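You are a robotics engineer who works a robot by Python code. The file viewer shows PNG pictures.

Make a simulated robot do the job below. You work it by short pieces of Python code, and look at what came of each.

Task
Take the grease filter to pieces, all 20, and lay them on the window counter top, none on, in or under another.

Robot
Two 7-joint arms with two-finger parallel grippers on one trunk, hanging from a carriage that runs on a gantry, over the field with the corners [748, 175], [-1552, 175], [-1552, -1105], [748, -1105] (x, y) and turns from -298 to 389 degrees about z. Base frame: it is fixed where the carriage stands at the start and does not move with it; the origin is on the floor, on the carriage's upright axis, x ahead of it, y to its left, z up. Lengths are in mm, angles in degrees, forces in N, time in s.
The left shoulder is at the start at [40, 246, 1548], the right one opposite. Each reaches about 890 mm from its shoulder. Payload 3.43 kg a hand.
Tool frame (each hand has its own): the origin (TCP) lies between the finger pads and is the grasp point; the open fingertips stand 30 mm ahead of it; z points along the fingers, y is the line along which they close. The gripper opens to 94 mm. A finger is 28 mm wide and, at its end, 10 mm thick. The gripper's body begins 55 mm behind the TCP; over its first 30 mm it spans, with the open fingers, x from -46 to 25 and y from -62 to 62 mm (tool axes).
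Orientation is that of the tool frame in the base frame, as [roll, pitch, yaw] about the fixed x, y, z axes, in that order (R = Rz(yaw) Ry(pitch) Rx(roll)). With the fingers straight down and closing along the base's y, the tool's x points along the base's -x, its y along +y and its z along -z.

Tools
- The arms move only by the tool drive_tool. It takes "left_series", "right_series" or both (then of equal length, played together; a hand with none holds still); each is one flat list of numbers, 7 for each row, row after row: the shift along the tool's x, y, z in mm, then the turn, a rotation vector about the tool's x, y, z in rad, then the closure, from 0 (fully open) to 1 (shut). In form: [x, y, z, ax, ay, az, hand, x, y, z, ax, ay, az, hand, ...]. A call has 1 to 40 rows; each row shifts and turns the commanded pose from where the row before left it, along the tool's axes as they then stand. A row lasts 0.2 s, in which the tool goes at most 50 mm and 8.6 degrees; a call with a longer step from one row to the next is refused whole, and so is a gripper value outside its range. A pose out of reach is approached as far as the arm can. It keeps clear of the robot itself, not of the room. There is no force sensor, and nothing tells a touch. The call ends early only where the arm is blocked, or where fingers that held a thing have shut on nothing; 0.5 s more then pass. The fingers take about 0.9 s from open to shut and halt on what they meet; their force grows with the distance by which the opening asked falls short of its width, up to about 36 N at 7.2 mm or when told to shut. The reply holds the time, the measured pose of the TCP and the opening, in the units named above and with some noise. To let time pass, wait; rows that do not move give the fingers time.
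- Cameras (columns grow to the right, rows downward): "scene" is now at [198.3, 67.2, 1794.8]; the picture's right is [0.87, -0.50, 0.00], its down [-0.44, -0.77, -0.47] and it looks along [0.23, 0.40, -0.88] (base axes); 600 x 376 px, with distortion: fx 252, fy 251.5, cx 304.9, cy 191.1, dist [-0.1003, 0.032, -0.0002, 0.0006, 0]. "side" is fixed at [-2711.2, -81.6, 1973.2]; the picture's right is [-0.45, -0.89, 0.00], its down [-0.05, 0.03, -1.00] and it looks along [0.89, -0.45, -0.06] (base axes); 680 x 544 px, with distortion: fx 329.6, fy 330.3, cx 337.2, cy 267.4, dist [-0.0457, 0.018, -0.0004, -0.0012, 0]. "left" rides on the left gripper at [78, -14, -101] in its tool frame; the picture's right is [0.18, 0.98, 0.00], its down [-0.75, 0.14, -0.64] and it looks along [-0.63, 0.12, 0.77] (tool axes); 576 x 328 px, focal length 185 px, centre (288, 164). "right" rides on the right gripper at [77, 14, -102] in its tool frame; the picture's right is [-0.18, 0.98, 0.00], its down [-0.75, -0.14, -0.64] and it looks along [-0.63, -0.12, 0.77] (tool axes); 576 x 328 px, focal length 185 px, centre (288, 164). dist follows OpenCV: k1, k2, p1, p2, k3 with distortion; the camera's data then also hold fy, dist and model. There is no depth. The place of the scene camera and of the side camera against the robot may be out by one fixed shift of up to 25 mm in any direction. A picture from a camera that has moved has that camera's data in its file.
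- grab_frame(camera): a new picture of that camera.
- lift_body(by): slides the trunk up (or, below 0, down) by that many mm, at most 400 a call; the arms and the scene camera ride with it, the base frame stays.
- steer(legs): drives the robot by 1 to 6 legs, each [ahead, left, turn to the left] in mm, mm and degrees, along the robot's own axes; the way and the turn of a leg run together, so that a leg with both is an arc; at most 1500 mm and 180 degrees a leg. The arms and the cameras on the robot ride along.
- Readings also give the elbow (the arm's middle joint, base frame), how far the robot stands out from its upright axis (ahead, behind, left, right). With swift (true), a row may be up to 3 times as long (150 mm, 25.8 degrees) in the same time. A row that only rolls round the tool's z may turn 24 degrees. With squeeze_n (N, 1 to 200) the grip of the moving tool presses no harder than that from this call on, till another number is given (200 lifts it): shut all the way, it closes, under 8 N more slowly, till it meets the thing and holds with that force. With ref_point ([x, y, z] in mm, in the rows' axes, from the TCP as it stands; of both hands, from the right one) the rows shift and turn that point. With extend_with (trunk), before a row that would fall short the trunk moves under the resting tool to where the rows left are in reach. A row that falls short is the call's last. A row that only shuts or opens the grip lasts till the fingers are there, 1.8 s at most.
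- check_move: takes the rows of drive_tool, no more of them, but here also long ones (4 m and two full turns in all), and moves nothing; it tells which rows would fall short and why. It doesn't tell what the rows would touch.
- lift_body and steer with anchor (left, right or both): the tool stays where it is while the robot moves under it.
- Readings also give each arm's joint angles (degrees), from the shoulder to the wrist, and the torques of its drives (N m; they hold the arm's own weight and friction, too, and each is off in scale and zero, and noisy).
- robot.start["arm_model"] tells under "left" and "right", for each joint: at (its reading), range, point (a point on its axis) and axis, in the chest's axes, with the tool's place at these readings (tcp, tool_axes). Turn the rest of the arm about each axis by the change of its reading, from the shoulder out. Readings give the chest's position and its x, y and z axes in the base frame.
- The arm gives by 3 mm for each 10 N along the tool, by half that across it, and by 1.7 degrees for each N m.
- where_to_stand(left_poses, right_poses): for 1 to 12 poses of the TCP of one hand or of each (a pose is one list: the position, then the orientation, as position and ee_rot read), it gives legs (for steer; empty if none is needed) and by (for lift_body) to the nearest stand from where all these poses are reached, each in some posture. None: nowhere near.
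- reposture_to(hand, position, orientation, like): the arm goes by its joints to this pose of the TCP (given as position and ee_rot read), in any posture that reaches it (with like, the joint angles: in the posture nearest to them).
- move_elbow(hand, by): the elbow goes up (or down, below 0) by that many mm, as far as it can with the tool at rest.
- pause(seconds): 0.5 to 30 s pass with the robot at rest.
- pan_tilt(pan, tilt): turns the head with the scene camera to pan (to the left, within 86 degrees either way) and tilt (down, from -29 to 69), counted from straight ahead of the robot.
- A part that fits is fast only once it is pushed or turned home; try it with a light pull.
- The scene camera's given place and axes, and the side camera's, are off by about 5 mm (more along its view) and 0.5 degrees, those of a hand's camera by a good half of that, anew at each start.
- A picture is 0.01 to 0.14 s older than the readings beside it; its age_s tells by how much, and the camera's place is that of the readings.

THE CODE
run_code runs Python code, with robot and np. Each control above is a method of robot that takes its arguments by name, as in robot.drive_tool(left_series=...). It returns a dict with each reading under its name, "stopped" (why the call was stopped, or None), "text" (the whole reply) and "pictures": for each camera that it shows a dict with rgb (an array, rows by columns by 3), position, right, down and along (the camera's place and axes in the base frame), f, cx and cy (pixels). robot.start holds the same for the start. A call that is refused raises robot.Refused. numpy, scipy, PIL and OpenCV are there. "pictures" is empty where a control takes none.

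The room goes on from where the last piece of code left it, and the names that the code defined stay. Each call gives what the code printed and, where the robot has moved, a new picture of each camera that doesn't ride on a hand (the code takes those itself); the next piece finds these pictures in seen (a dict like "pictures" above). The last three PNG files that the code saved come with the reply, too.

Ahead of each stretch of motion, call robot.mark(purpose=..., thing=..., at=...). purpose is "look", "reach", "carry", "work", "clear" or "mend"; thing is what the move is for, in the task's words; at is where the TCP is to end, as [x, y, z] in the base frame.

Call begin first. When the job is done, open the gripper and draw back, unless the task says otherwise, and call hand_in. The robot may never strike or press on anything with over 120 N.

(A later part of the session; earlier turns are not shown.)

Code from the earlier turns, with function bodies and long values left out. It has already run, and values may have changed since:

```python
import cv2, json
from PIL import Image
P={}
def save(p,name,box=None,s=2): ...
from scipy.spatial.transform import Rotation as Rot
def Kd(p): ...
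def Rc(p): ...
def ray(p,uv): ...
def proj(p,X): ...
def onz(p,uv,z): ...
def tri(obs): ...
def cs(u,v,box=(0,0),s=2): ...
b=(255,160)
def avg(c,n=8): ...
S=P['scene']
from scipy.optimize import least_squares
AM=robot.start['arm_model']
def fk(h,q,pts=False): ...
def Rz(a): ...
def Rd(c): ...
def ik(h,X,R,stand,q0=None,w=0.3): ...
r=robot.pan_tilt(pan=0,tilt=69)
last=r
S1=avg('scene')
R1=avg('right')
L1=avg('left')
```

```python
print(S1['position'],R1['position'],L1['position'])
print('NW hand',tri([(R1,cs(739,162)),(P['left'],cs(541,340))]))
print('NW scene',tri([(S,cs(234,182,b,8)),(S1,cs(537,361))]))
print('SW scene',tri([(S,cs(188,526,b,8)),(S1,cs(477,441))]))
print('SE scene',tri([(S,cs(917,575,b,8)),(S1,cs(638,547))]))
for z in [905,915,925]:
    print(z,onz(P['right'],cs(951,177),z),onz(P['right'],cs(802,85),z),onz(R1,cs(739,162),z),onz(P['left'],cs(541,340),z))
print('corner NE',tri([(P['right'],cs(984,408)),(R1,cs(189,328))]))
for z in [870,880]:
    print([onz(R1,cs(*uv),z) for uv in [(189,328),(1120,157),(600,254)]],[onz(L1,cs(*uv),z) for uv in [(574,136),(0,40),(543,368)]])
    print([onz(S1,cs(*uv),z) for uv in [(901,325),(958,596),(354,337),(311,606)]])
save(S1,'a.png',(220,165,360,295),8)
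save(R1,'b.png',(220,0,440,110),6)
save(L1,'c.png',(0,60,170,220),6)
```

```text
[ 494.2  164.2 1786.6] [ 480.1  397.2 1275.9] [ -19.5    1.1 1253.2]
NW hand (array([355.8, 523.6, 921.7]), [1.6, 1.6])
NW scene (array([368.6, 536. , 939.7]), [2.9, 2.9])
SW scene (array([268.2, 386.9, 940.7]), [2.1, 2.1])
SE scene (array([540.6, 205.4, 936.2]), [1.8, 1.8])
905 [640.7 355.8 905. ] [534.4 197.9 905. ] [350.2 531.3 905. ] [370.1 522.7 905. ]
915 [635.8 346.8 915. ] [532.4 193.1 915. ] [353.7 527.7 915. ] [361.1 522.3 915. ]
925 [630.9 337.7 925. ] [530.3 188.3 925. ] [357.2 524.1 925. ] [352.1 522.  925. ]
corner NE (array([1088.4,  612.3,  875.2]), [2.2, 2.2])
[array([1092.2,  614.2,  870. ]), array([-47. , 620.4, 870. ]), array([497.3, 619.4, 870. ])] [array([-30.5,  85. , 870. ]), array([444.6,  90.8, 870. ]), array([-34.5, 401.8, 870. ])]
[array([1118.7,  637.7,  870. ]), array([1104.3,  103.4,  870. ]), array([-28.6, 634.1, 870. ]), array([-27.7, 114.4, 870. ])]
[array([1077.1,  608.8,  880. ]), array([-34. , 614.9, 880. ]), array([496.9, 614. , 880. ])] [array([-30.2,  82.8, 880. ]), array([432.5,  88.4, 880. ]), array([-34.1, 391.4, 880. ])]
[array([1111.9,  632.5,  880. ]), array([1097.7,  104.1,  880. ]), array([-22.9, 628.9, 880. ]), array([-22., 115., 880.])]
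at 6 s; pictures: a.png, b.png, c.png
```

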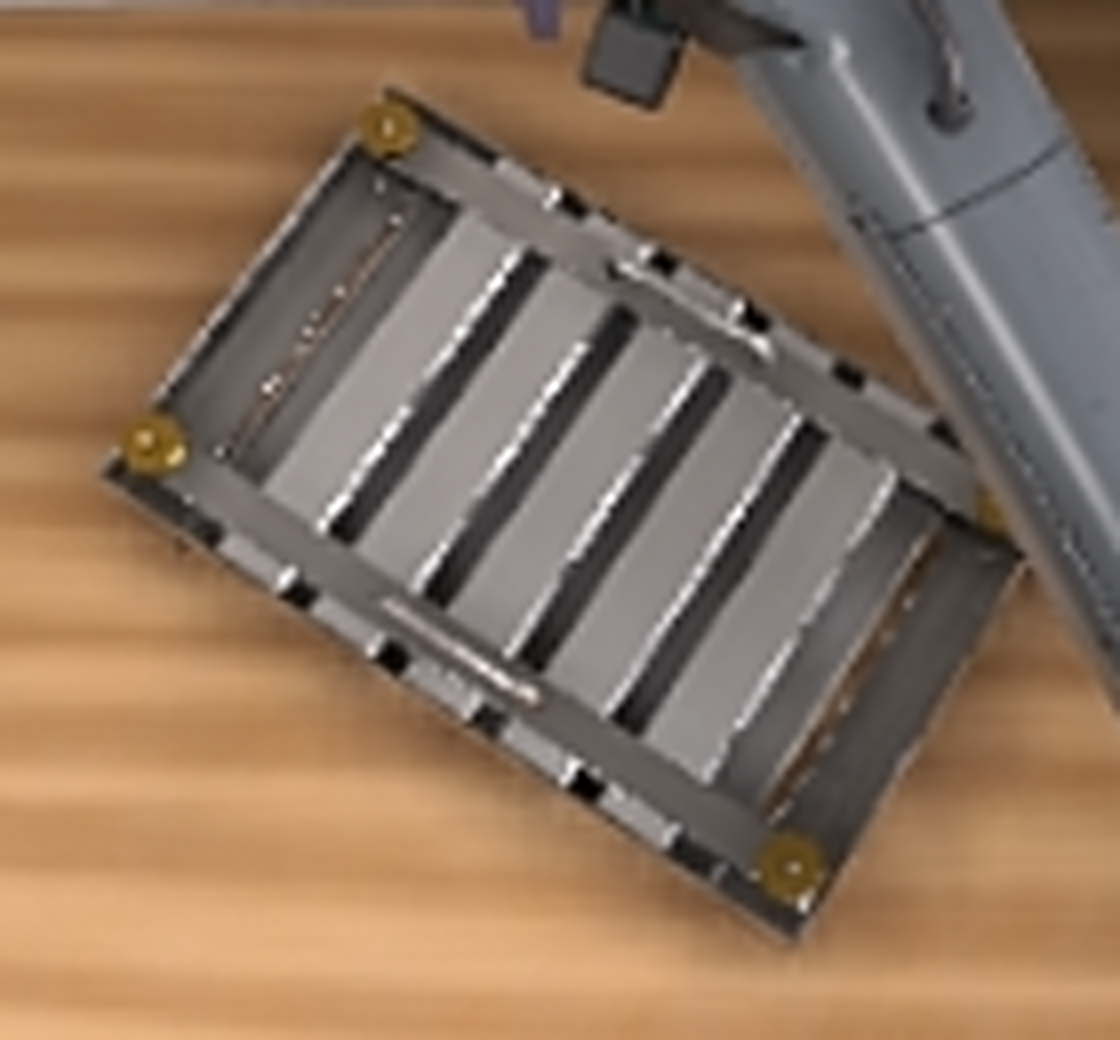

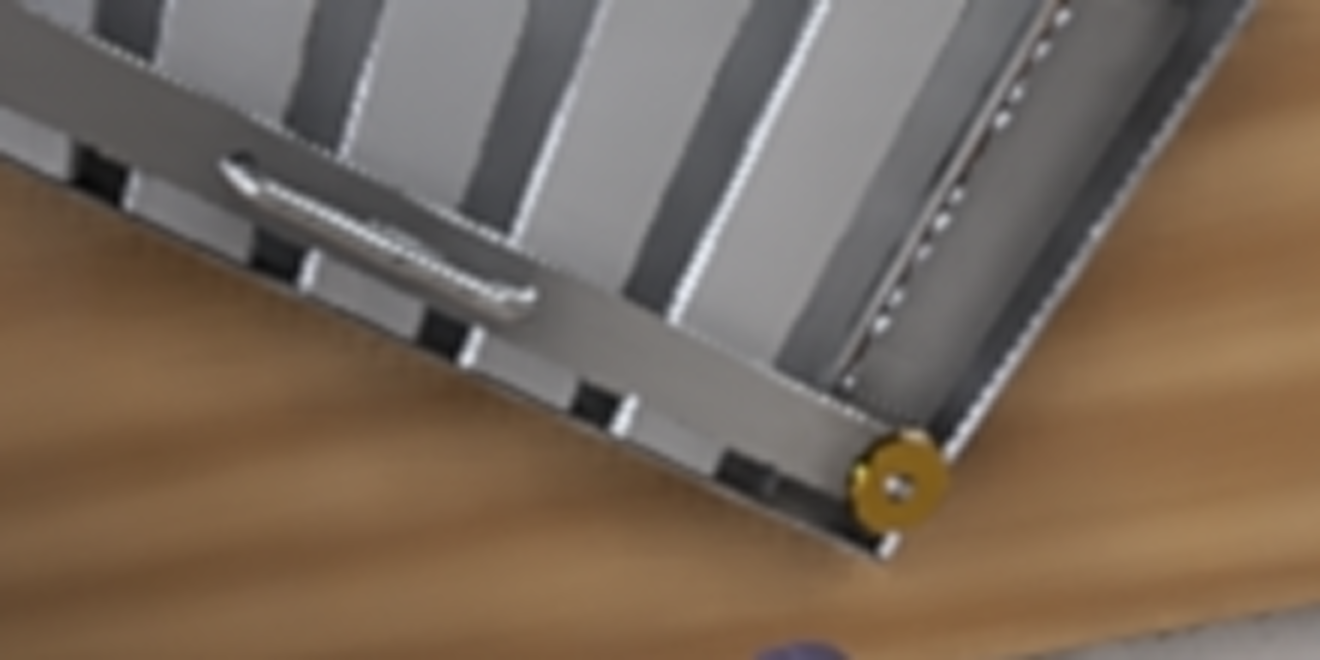

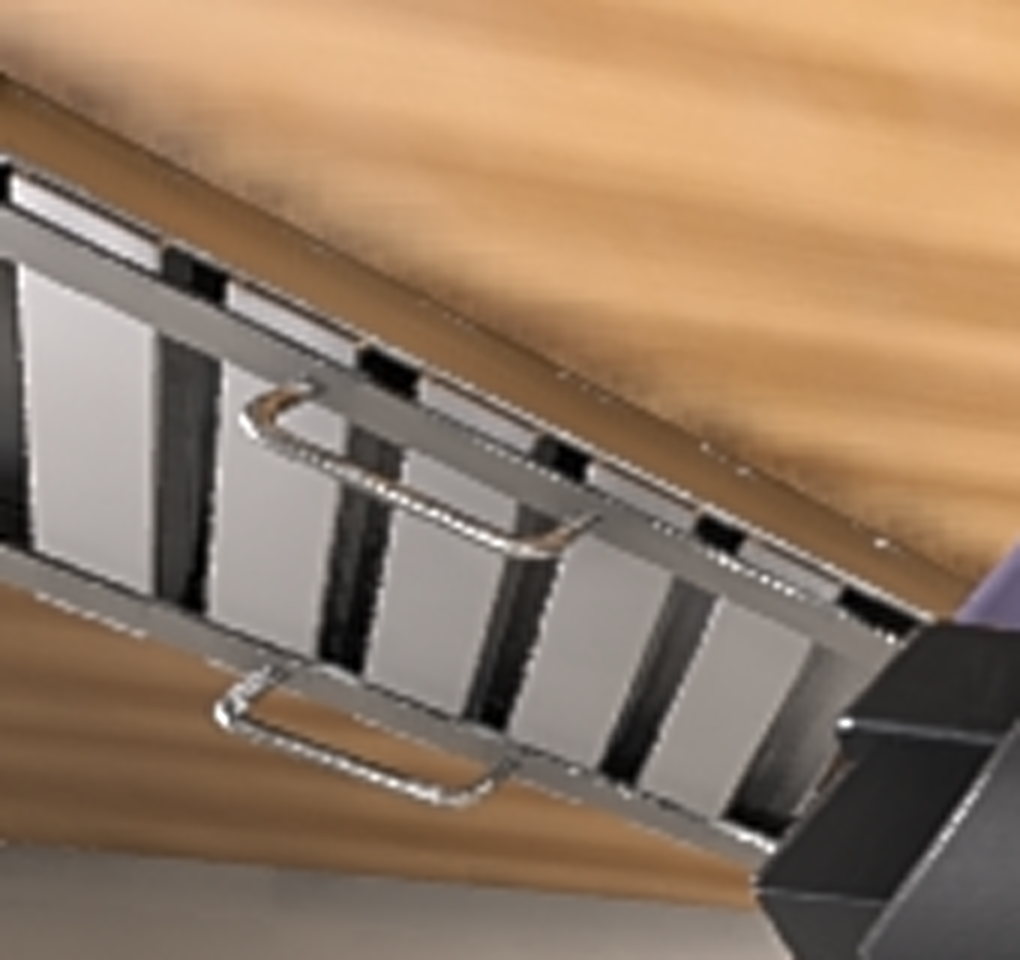

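```python
def upd(r):
    global last
    if 'left_position' in r: last=r
    if r.get('stopped'): print('STOPPED:',r['stopped'])
    return r
def pose(h,r=None):
    r=r or last
    return np.array(r[h+'_position'],float),Rot.from_euler('xyz',r[h+'_ee_rot'],degrees=True).as_matrix()
def azim(h): 
    R=pose(h)[1];return np.degrees(np.arctan2(R[1,0],R[0,0]))
def st(h):
    print(h,'t',last['t'],'pos',last[h+'_position'],'rot',last[h+'_ee_rot'],'gap',last[h+'_finger_gap'],'\n   q',last[h+'_joint angles'],'tq',last[h+'_joint torques'],'elb',last[h+'_elbow'],'chest',last['chest position'])
def clo(gap): return float(np.clip(1-gap/94.,0,1))
G={'left':0.,'right':0.}
def torows(h,poses,start=None):
    p,R=start or pose(h);rows=[]
    for X,Rn,g in poses:
        rows.append(list(R.T@(X-p))+list(Rot.from_matrix(R.T@Rn).as_rotvec())+[float(np.clip(g,0,1))]);p,R=X,Rn
    return rows
def plan(h,wps,start=None,g0=None,blend=25,dmax=8.2,acc=16.):
    """wps: (xyz, dAzimuth_total_from_start or None, closure or None, step mm). Rounded corners, eased ends."""
    p0,R0=start or pose(h);c0=np.degrees(np.arctan2(R0[1,0],R0[0,0]))
    tilt=Rot.from_matrix(R0@Rd(c0).T).as_rotvec()
    g=G[h] if g0 is None else g0
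    K=[np.r_[p0,c0,g]];V=[]
    for X,c,gg,v in wps:
        cc=K[-1][3] if c is None else (K[-1][3]+c[1] if isinstance(c,tuple) else K[-1][3]+((c-K[-1][3]+180)%360-180))
        K.append(np.r_[np.array(X,float),cc,K[-1][4] if gg is None else gg]);V.append(v)
    D=[K[0]];VV=[V[0]]
    for a,b_,v in zip(K[:-1],K[1:],V):
        n=int(max(np.linalg.norm(b_[:3]-a[:3]),abs(b_[3]-a[3]),2))
        for i in range(1,n+1): D.append(a+(b_-a)*i/n);VV.append(v)
    D=np.array(D);VV=np.array(VV,float);N=len(D);E=D.copy()
    for i in range(N):
        w=min(blend,i,N-1-i);E[i]=D[i-w:i+w+1].mean(0)
    ds=np.maximum(np.linalg.norm(np.diff(E[:,:3],axis=0),axis=1),np.abs(np.diff(E[:,3]))*VV[1:]/dmax)+1e-6
    v=VV[1:].copy();v[0]=min(v[0],8);v[-1]=min(v[-1],6)
    for i in range(1,N-1): v[i]=min(v[i],np.sqrt(v[i-1]**2+2*acc*ds[i]))
    for i in range(N-3,-1,-1): v[i]=min(v[i],np.sqrt(v[i+1]**2+2*acc*ds[i]))
    T=np.r_[0,np.cumsum(ds/v)];n=max(1,int(np.ceil(T[-1])))
    out=[]
    for k in range(1,n+1):
        e=np.array([np.interp(T[-1]*k/n,T,E[:,j]) for j in range(5)])
        out.append((e[:3],Rot.from_rotvec(tilt*(1-k/n)).as_matrix()@Rd(e[3]),e[4]))
    return out
def flat(rows): return [float(x) for r_ in rows for x in r_]
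def run(rowsd,**kw):
    n=max(len(v) for v in rowsd.values())
    rowsd={h:list(v)+[[0]*6+[v[-1][6]]]*(n-len(v)) for h,v in rowsd.items()}
    for i in range(0,n,40):
        r=upd(robot.drive_tool(**{h+'_series':flat(v[i:i+40]) for h,v in rowsd.items()},**kw))
        for h,v in rowsd.items(): G[h]=v[i:i+40][-1][6]
        ex=[l for l in r['text'].split('\n') if l.split(':')[0] not in robot.start]
        if ex: print(ex)
        if r.get('stopped'): raise RuntimeError(r['stopped'])
    return r
def chk(rowsd):
    n=max(len(v) for v in rowsd.values())
    rowsd={h:list(v)+[[0]*6+[v[-1][6]]]*(n-len(v)) for h,v in rowsd.items()}
    r=robot.check_move(**{h+'_series':flat(v) for h,v in rowsd.items()});return r
def go(h,wps,**kw):
    return run({h:torows(h,plan(h,wps))},**kw)
NUT={'NW':np.array([356,524,921.]),'SW':np.array([257,373,921.]),'SE':np.array([531,190,921.]),'NE':np.array([632,341,921.])}
robot.mark(purpose='reach',thing='grease filter thumb nut',at=[632,341,945])
upd(robot.lift_body(by=-100));st('right');st('left')
R2=avg('right',4);L2=avg('left',4)
rows=torows('right',plan('right',[([625,345,1020],-175,clo(60),45)]))
print(len(rows),chk({'right':rows}))
save(R2,'a.png');save(L2,'b.png')
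```

```text
right t 7.8 pos [496.5, 472.4, 1075.6] rot [180.0, 0.0, -91.2] gap 94.2 
   q [29.4, -12.1, -27.5, 77.6, 11.3, -109.4, 19.0] tq [17.18, -9.53, 0.44, 9.17, -0.23, 0.31, 0.19] elb [652.4, 161.2, 1177.5] chest [487.9, -63.4, 1448.1]
left t 7.8 pos [-33.0, 81.7, 1054.2] rot [180.0, 0.0, -91.3] gap 93.8 
   q [100.6, 24.8, 122.0, 127.2, 54.4, -12.7, 125.0] tq [10.32, -0.79, -5.84, 1.33, 0.0, -0.42, -0.11] elb [83.6, 280.3, 1488.3] chest [487.9, -63.4, 1448.1]
13 {'stopped': None, 'text': 'every row is in reach', 'every row is in reach': '', 'pictures': {}}
at 8 s; pictures: scene, side, a.png, b.png
```

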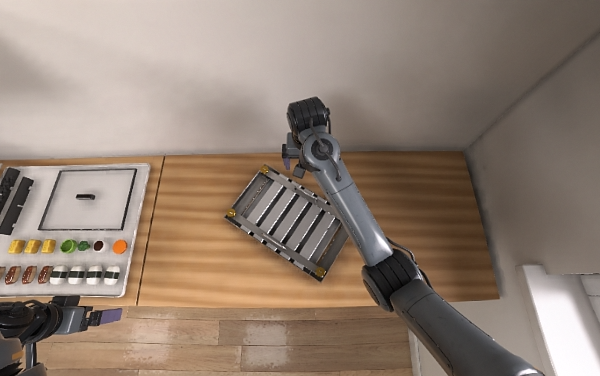

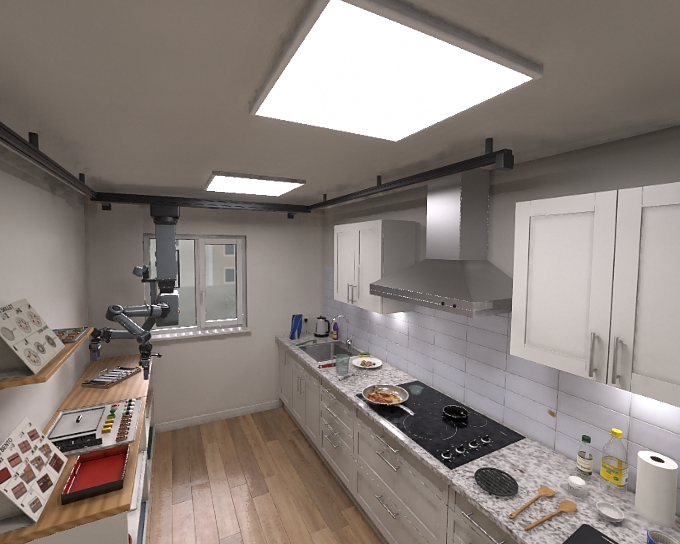

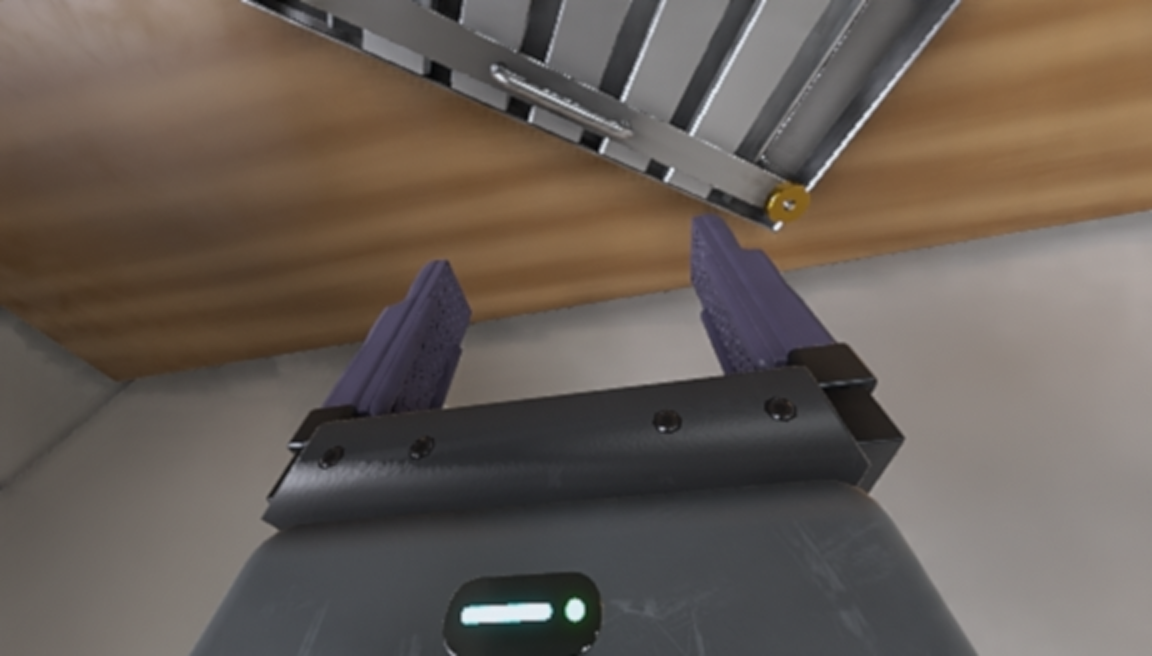

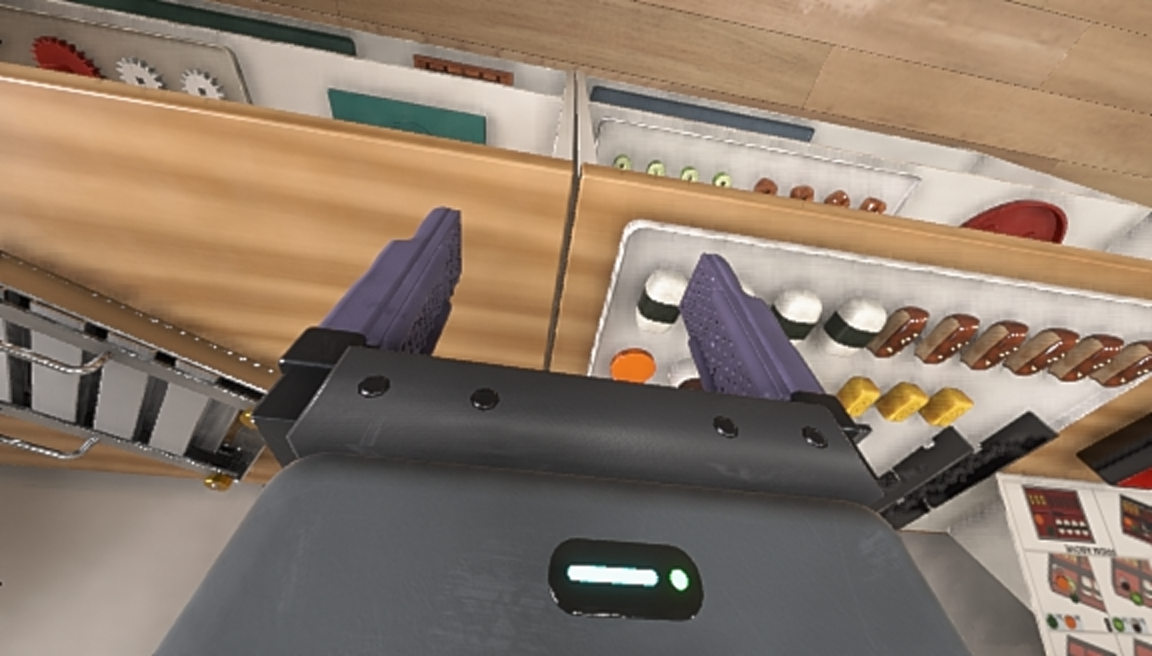

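```python
def shot(h,n=3):
    p=avg(h,n);p['tcp']=pose(h);p['hand']=h;p['gap']=last[h+'_finger_gap'];return p
R2['tcp']=pose('right');L2['tcp']=pose('left')
run({'right':rows});st('right')
R3=shot('right');save(R3,'a.png')
u=proj(R3,NUT['NE'])[0].astype(int);print(u);save(R3,'b.png',(u[0]-70,max(0,u[1]-60),u[0]+70,u[1]+40),8)
```

```text
["right joints allow a turn about the tool's z of: [90.0, -70.0]"]
right t 10.8 pos [626.5, 345.2, 1017.9] rot [179.7, 0.0, -175.0] gap 60.9 
   q [9.9, 12.6, -37.6, 107.5, 43.1, -113.5, 79.8] tq [11.39, -4.06, 3.02, 8.76, -0.26, 0.13, 0.21] elb [794.3, 54.0, 1122.4] chest [487.8, -63.4, 1448.1]
[283 107]
at 11 s; pictures: scene, side, a.png, b.png
```

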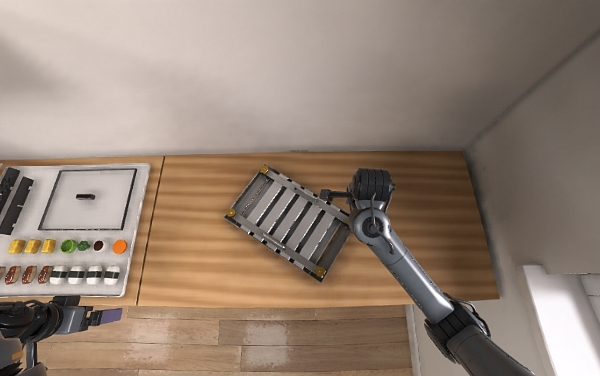

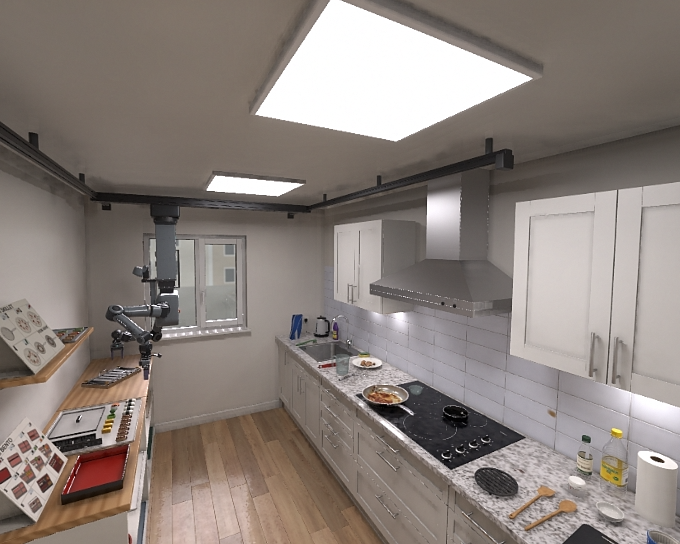

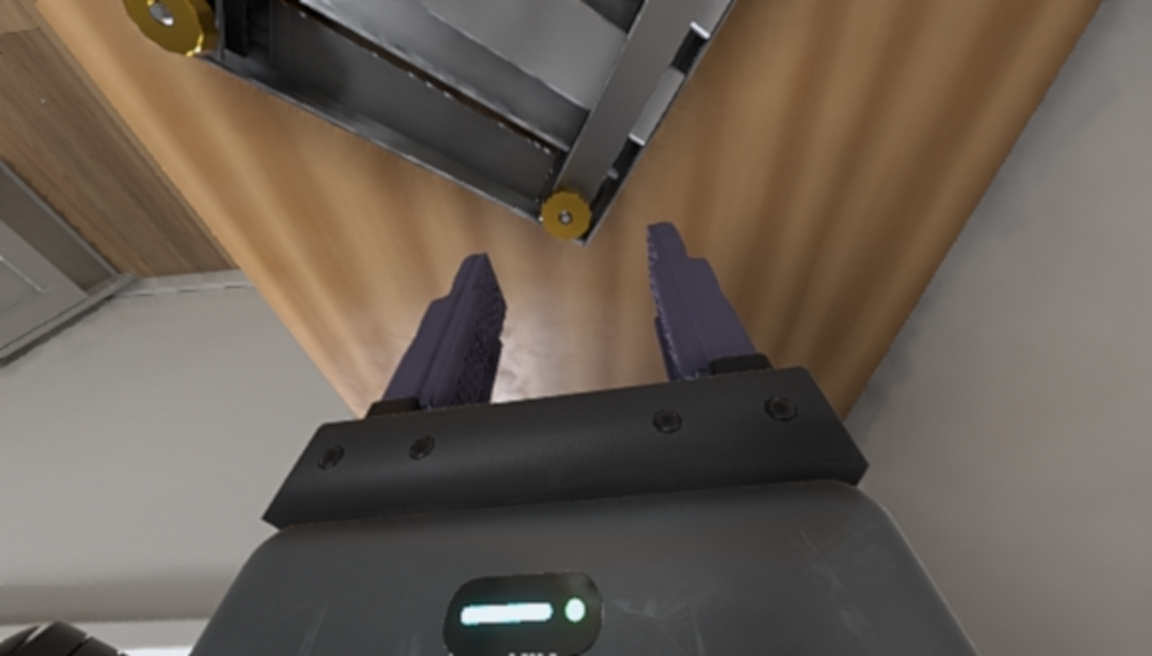

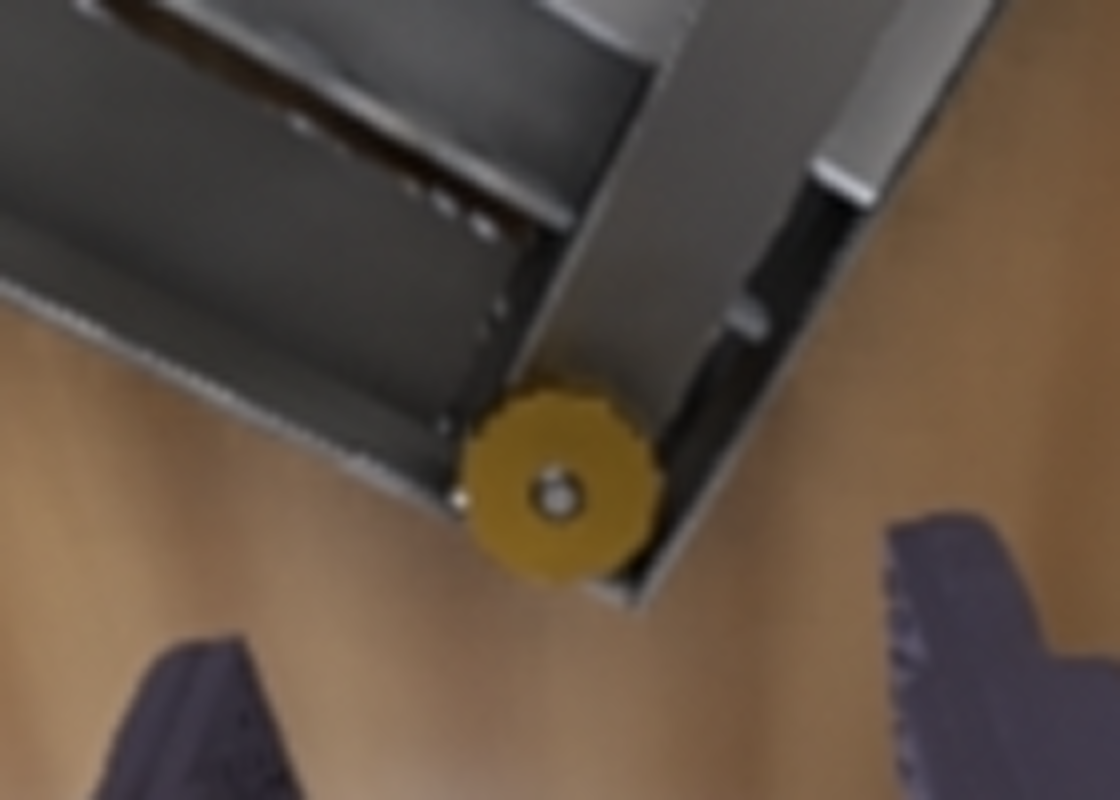

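```python
go('right',[([632,341,972],108,clo(46),40)]);st('right')
R4=shot('right');save(R4,'a.png')
u4=proj(R4,NUT['NE'])[0].astype(int);print(u4);save(R4,'b.png',(u4[0]-70,max(0,u4[1]-60),u4[0]+70,u4[1]+40),8)
save(R3,'c.png',(50,0,190,70),8)
```

```text
["right joints allow a turn about the tool's z of: [40.0, -160.0]"]
right t 13.6 pos [630.6, 340.8, 971.9] rot [179.9, 0.1, 108.0] gap 45.7 
   q [11.5, 13.1, -43.6, 99.3, 63.6, -109.4, 140.8] tq [12.06, -2.99, 2.66, 9.26, -0.31, 0.26, 0.22] elb [790.7, 59.0, 1125.3] chest [487.8, -63.5, 1447.6]
[288 123]
at 14 s; pictures: scene, side, a.png, b.png, c.png
```

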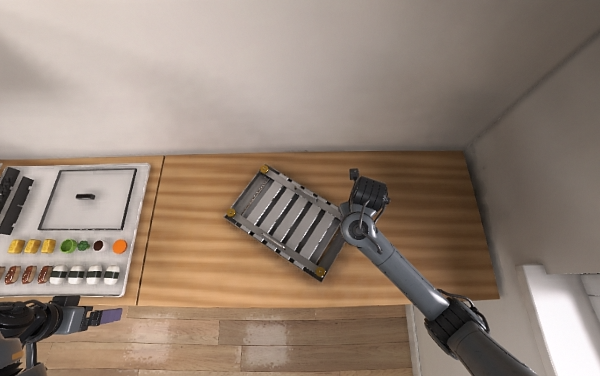

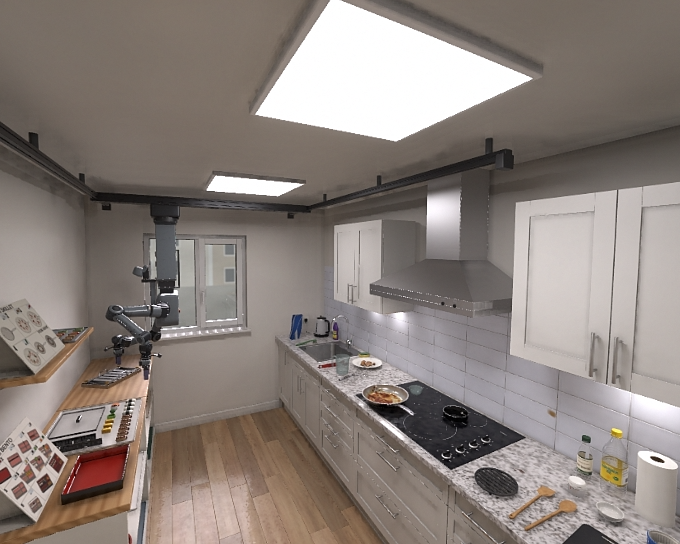

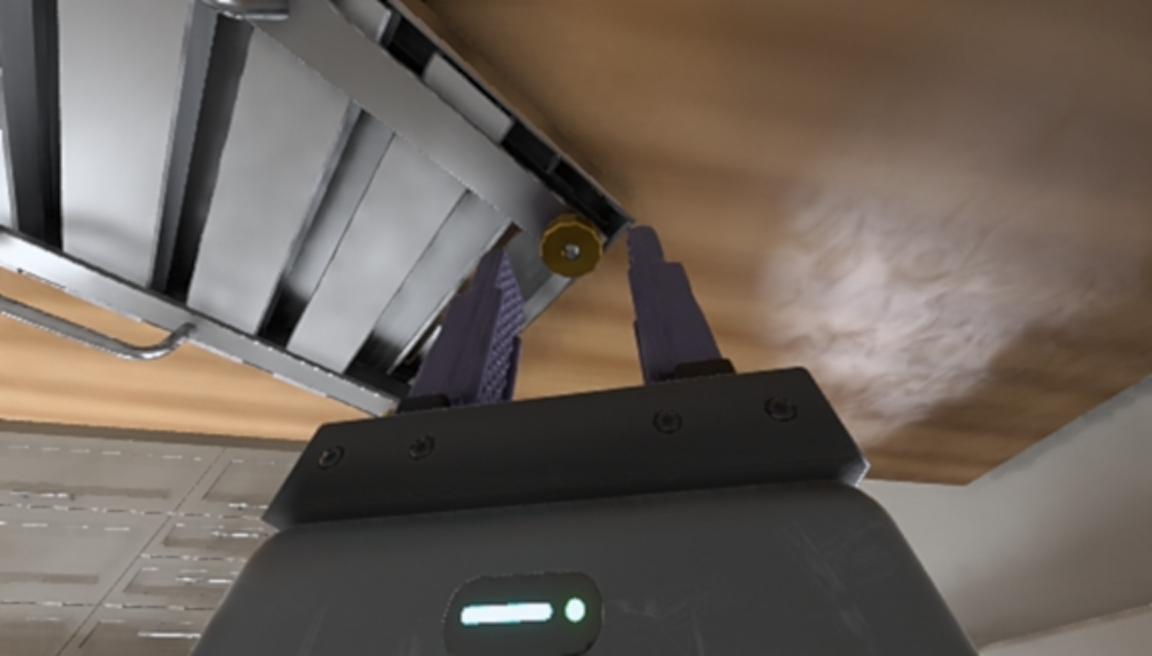

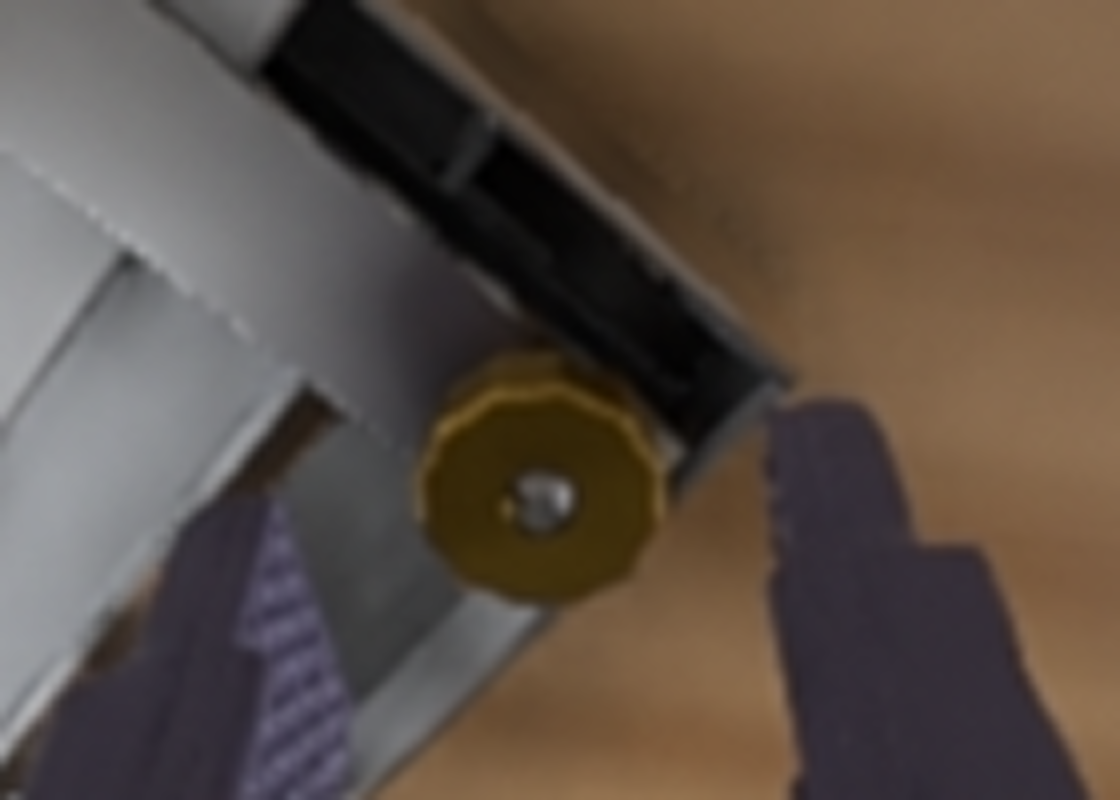

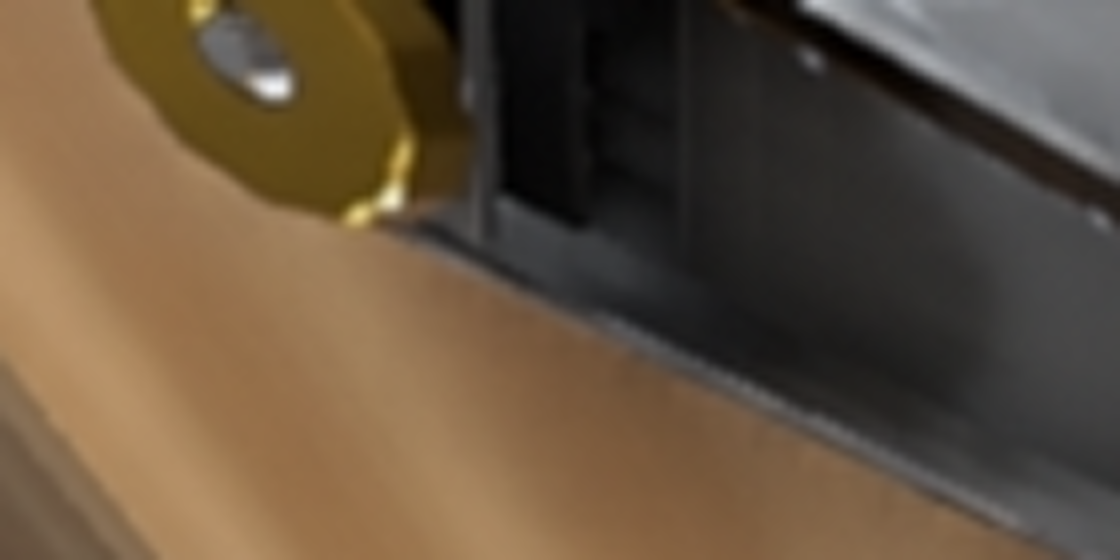

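```python
P['right']['tcp']=pose('right',robot.start);P['left']['tcp']=pose('left',robot.start)
R1['tcp']=(np.array([496.6,473.7,1175.0]),Rot.from_euler('xyz',[180,0,-91.2],degrees=True).as_matrix())
L1['tcp']=(np.array([-32.6,82.1,1151.6]),Rot.from_euler('xyz',[180,0,-91.3],degrees=True).as_matrix())
for p in (P['right'],R1,R2,R3,R4):
    p['hand']='right';T,R=p['tcp'];print(np.round(R.T@(p['position']-T),2).tolist(),np.round(R.T@p['along'],4).tolist())
for p in (P['left'],L1,L2): p['hand']='left'
CAL={'left':np.zeros(6),'right':np.zeros(6)}
def cor(p,c=None):
    c=CAL[p['hand']] if c is None else c
    T,R=p['tcp'];q=dict(p);q['position']=p['position']+R@c[:3]
    dR=Rot.from_rotvec(R@np.radians(c[3:])).as_matrix()
    for k in ['right','down','along']: q[k]=dR@p[k]
    return q
OBS={'right':[('NE',P['right'],cs(697,528,(360,0),6)),('NE',R3,cs(558,490,(213,47),8)),('NE',R4,cs(541,500,(218,63),8)),
('SE',P['right'],cs(250,256,(360,0),6)),('SE',R3,cs(240,52,(50,0),8)),('NW',R1,cs(899,483,(220,0),6)),('NW',R2,cs(789,204))],'left':[]}
def ba(hs):
    obs=[o for h in hs for o in OBS[h]];names=sorted({o[0] for o in obs})
    def f(x):
        res=[]
        for n,p,uv in obs:
            i=hs.index(p['hand']);q=cor(p,x[6*i:6*i+6]);j=6*len(hs)+3*names.index(n)
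            res+=list((proj(q,x[j:j+3])[0]-uv)/0.35)
        for i in range(len(hs)): res+=list(x[6*i:6*i+3]/2.)+list(x[6*i+3:6*i+6]/0.25)
        return np.array(res)
    x0=np.r_[np.zeros(6*len(hs)),np.concatenate([NUT[n] for n in names])]
    s=least_squares(f,x0);sd=np.sqrt(np.diag(np.linalg.inv(s.jac.T@s.jac)))
    for i,h in enumerate(hs): CAL[h]=s.x[6*i:6*i+6];print(h,np.round(CAL[h],2).tolist(),sd[6*i:6*i+6])
    for k,n in enumerate(names): j=6*len(hs)+3*k;NUT[n]=s.x[j:j+3];print(n,NUT[n],sd[j:j+3])
    print('res px',s.fun[:2*len(obs)]*.35)
ba(['right'])
for p,bx,obs in [(R3,(213,47),[(243,637),(888,525)]),(R4,(218,63),[(272,492),(768,407)])]:
    T,R=p['tcp']
    for s_,o in zip((-1,1),obs):
        X=T+R@np.array([14,s_*p['gap']/2,30]);print(proj(p,X),proj(cor(p),X),np.array(cs(*o,bx,8)))
print(chk({'right':[[0,0,27,0,0,0,.5]]+[[0,0,0,0,0,-np.radians(20),.5]]*18})['text'])
```

```text
[77.02, 15.2, -102.03] [-0.6295, -0.1186, 0.768]
[76.83, 14.89, -100.9] [-0.6312, -0.1191, 0.7665]
[75.6, 13.72, -101.6] [-0.6295, -0.1193, 0.7678]
[77.3, 15.34, -103.32] [-0.6314, -0.118, 0.7665]
[78.74, 15.52, -102.51] [-0.6309, -0.1181, 0.7668]
right [0.37, 1.38, 0.0, -0.1, -0.07, -0.05] [0.8 0.7 2.  0.2 0.2 0.1]
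NE [630.4 341.5 924.4] [0.4 0.5 2.6]
NW [354.7 523.6 924.2] [2.4 2.6 5.1]
SE [530.  190.6 926.5] [1.1 0.9 2.1]
res px [ 0.   0.1  0.  -0.1  0.   0.   0.  -0.1 -0.   0.  -0.1  0.1  0.1 -0.1]
[[246.2 124.6]] [[244.3 125.1]] [242.9 126.2]
[[322.9 111.3]] [[320.7 111.9]] [323.6 112.2]
[[255.7 125.2]] [[253.7 125.7]] [251.6 124.1]
[[313.1 115.4]] [[310.9 116. ]] [313.6 113.4]
every row is in reach
at 14 s; pictures: scene, side
```

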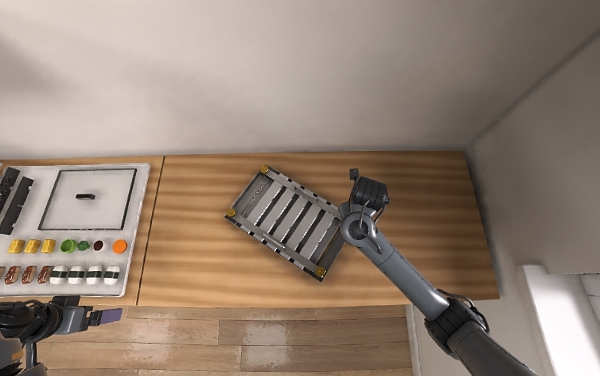

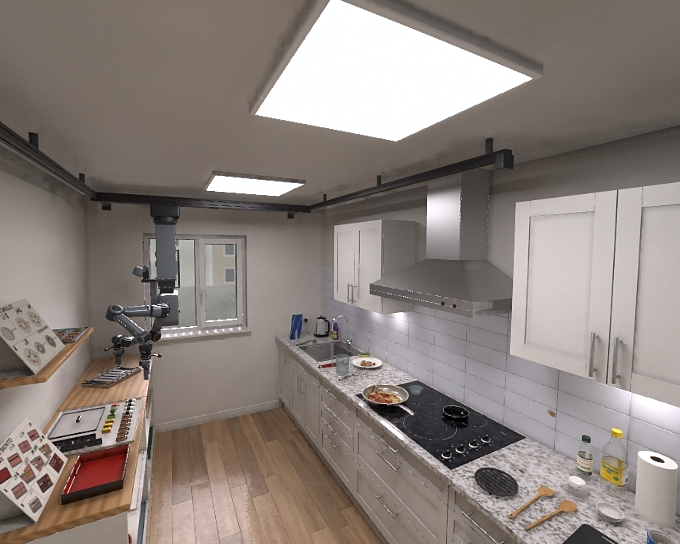

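```python
r=robot.grab_frame(camera='right');print(r['text'],r['pictures']['right']['position'],R4['position'])
def frame():
    global FC,FU,FV,FA
    d=NUT['NE']-NUT['NW'];FA=np.degrees(np.arctan2(d[1],d[0]));FU=Rz(FA)[:,0];FV=Rz(FA)[:,1]
    FC=(NUT['NW']+NUT['SE'])/2;FC[2]=0
frame();print(FC,FA,[(n,np.round([(v-FC)@FU,(v-FC)@FV],1)) for n,v in NUT.items()])
def W(u,v,z): return FC+u*FU+v*FV+np.array([0,0,z])
def UV(X): return np.array([(X-FC)@FU,(X-FC)@FV,X[2]])
def ortho(p,z,ur,vr,s=4,grid=10,world=False):
    q=cor(p) if 'hand' in p else p
    us=np.arange(ur[0],ur[1],1/s);vs=np.arange(vr[1],vr[0],-1/s);U,V=np.meshgrid(us,vs)
    X=np.stack([U,V,U*0+z],-1) if world else FC+U[...,None]*FU+V[...,None]*FV+np.array([0,0,z])
    Y=(X-q['position'])@Rc(q).T;x=Y[...,0]/Y[...,2];y=Y[...,1]/Y[...,2];K,d=Kd(q);r2=x*x+y*y
    k=1+d[0]*r2+d[1]*r2*r2
    xd=x*k+2*d[2]*x*y+d[3]*(r2+2*x*x);yd=y*k+d[2]*(r2+2*y*y)+2*d[3]*x*y
    im=cv2.remap(q['rgb'],(K[0,0]*xd+K[0,2]).astype('f4'),(K[1,1]*yd+K[1,2]).astype('f4'),cv2.INTER_CUBIC)
    im=(255*(im/255.)**0.7).astype(np.uint8)
    for a in range(int(np.ceil(ur[0]/grid))*grid,int(ur[1]),grid):
        for b_ in range(int(np.ceil(vr[0]/grid))*grid,int(vr[1]),grid): cv2.circle(im,(int((a-ur[0])*s),int((vr[1]-b_)*s)),1,(255,0,0),-1)
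        if a%(2*grid)==0: cv2.putText(im,str(a),(int((a-ur[0])*s)-10,12),0,.38,(0,255,0),1)
    for b_ in range(int(np.ceil(vr[0]/grid))*grid,int(vr[1]),grid):
        if b_%(2*grid)==0: cv2.putText(im,str(b_),(0,int((vr[1]-b_)*s)+4),0,.38,(0,255,0),1)
    return im
def sv(im,n): Image.fromarray(im).save(n)
sv(np.vstack([np.hstack([ortho(p,z,(80,200),(40,130),5) for p in (R3,R4,P['right'])]) for z in (924.4,908)]),'a.png')
```

```text
taken [ 620.8  420.6 1074.3] [ 620.8  420.6 1074.3]
[442.3 357.1   0. ] -33.42934046964764 [('NW', array([-164.9,   90.7])), ('SW', array([-163.4,  -88.8])), ('SE', array([164.9, -90.7])), ('NE', array([165.5,  90.7]))]
at 14 s; pictures: a.png
```

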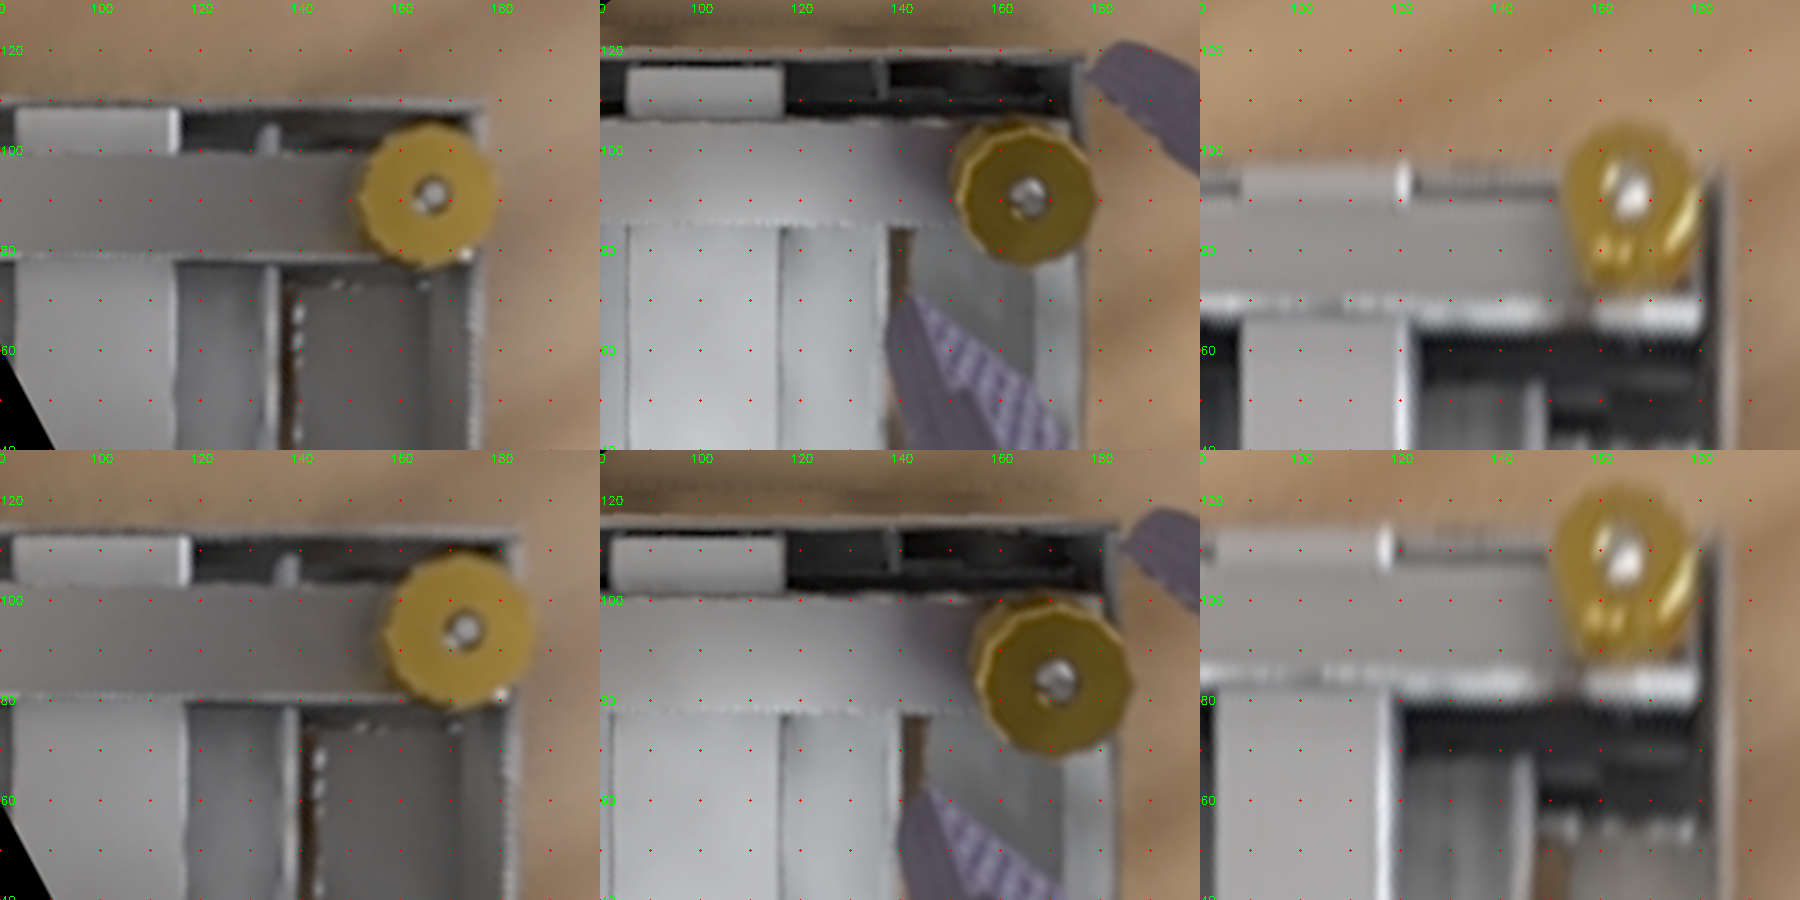

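```python
MT={'right':np.array([77,14.3,-102.]),'left':np.array([77.6,-14,-101.])}
def tcam(h,p=None):
    p=p or robot.grab_frame(camera=h)['pictures'][h]
    return p['position']-pose(h)[1]@MT[h]
print(tcam('right'))
robot.mark(purpose='reach',thing='grease filter thumb nut',at=[630.4,341.5,946])
p0=(np.array([632,341,972.]),Rd(108))
run({'right':torows('right',plan('right',[([630.6,340.8,946],95,clo(40),15)],start=p0),start=p0)});st('right')
print(tcam('right'))
R5=shot('right');print(tcam('right',R5))
sv(ortho(R5,924.4,(110,220),(40,140),8),'a.png');save(R5,'b.png',(218,80,358,190),8)
```

```text
[631.2 342.8 972.4]
["right joints allow a turn about the tool's z of: [30.0, -310.0]"]
right t 14.6 pos [629.2, 339.9, 945.9] rot [-179.9, 0.4, 95.1] gap 42.1 
   q [10.2, 9.6, -41.7, 94.1, 68.6, -105.3, 146.5] tq [11.16, -4.92, 2.34, 8.86, -0.12, 0.33, 0.2] elb [772.6, 55.8, 1120.0] chest [487.9, -63.4, 1447.7]
[629.9 341.9 945.4]
[629.9 341.9 945.4]
at 15 s; pictures: scene, side, a.png, b.png
```

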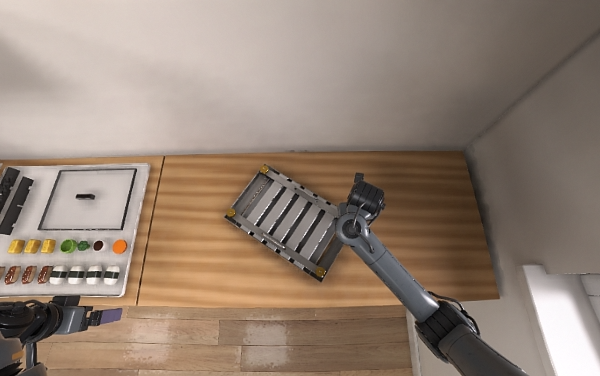

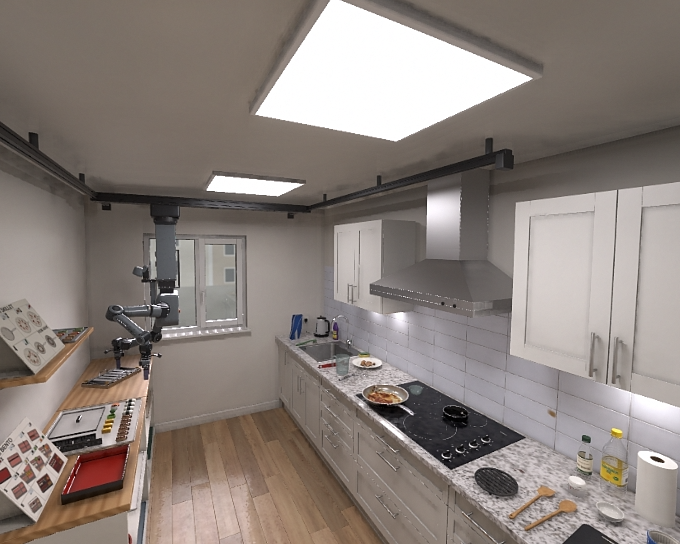

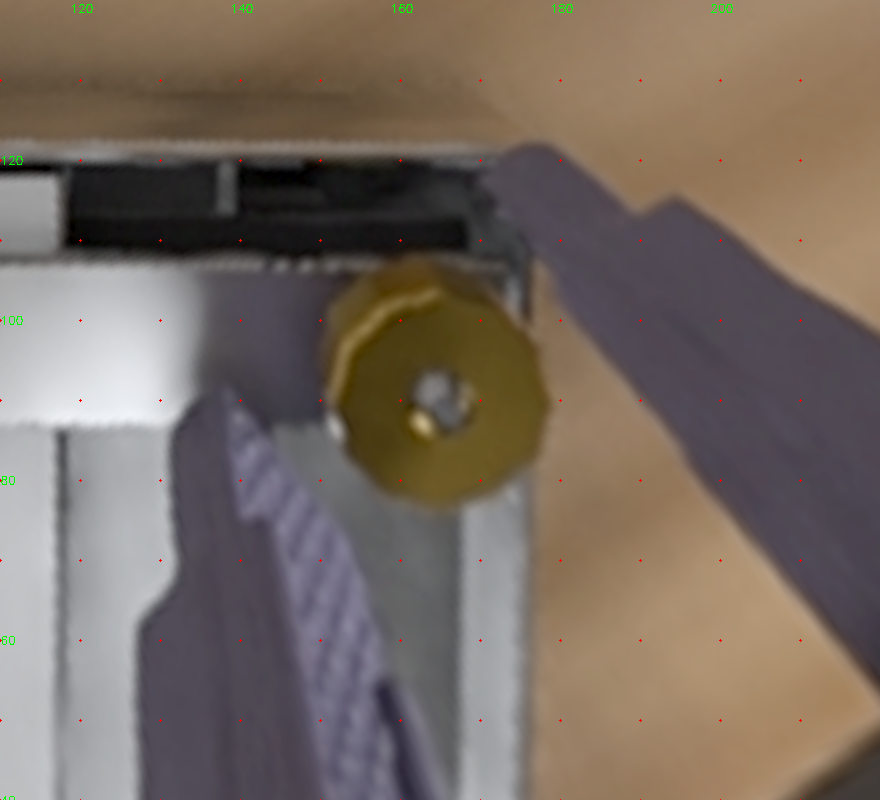

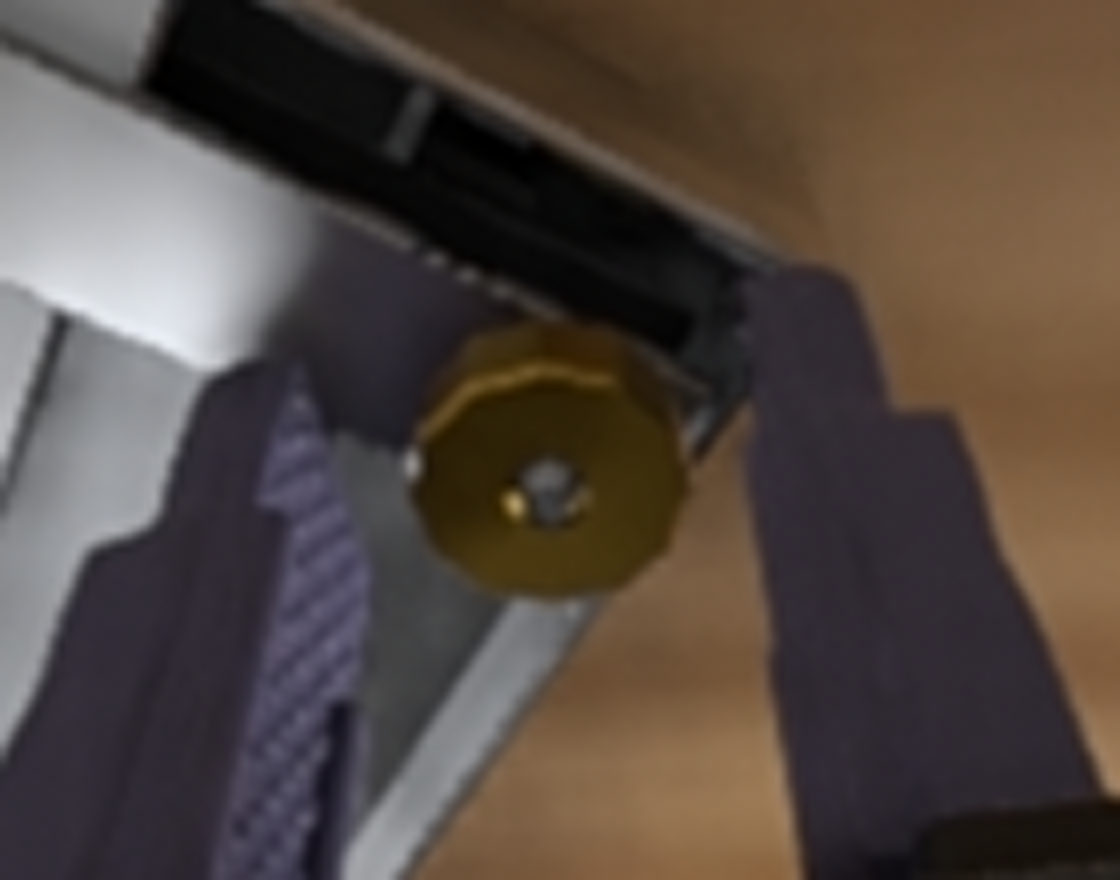

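```python
def roll(deg,g,step=22):
    # deg>0: anticlockwise seen from above
    n=int(np.ceil(abs(deg)/step))+1;w=np.ones(n);w[0]=w[-1]=.5;w*=deg/w.sum()
    return [[0,0,0,0,0,-np.radians(a),g] for a in w]
def grip(g): return [[0,0,0,0,0,0,g]]
robot.mark(purpose='work',thing='grease filter thumb nut',at=[630.4,341.5,946])
run({'right':grip(1)+roll(105,1,18)});st('right')
R6=shot('right');print(tcam('right',R6))
sv(ortho(R6,924.4,(110,220),(40,140),8),'a.png');save(R6,'b.png')
```

```text
["right joints allow a turn about the tool's z of: [140.0, -210.0]"]
right t 16.8 pos [630.1, 340.0, 946.2] rot [-179.8, 0.2, -160.4] gap 25.2 
   q [1.4, 5.0, -27.2, 100.0, 28.2, -100.3, 68.4] tq [7.47, -5.6, -0.18, 8.13, -0.41, 0.1, 0.15] elb [753.0, 6.5, 1110.2] chest [488.1, -63.2, 1447.7]
[630.5 341.3 946.9]
at 17 s; pictures: scene, side, a.png, b.png
```

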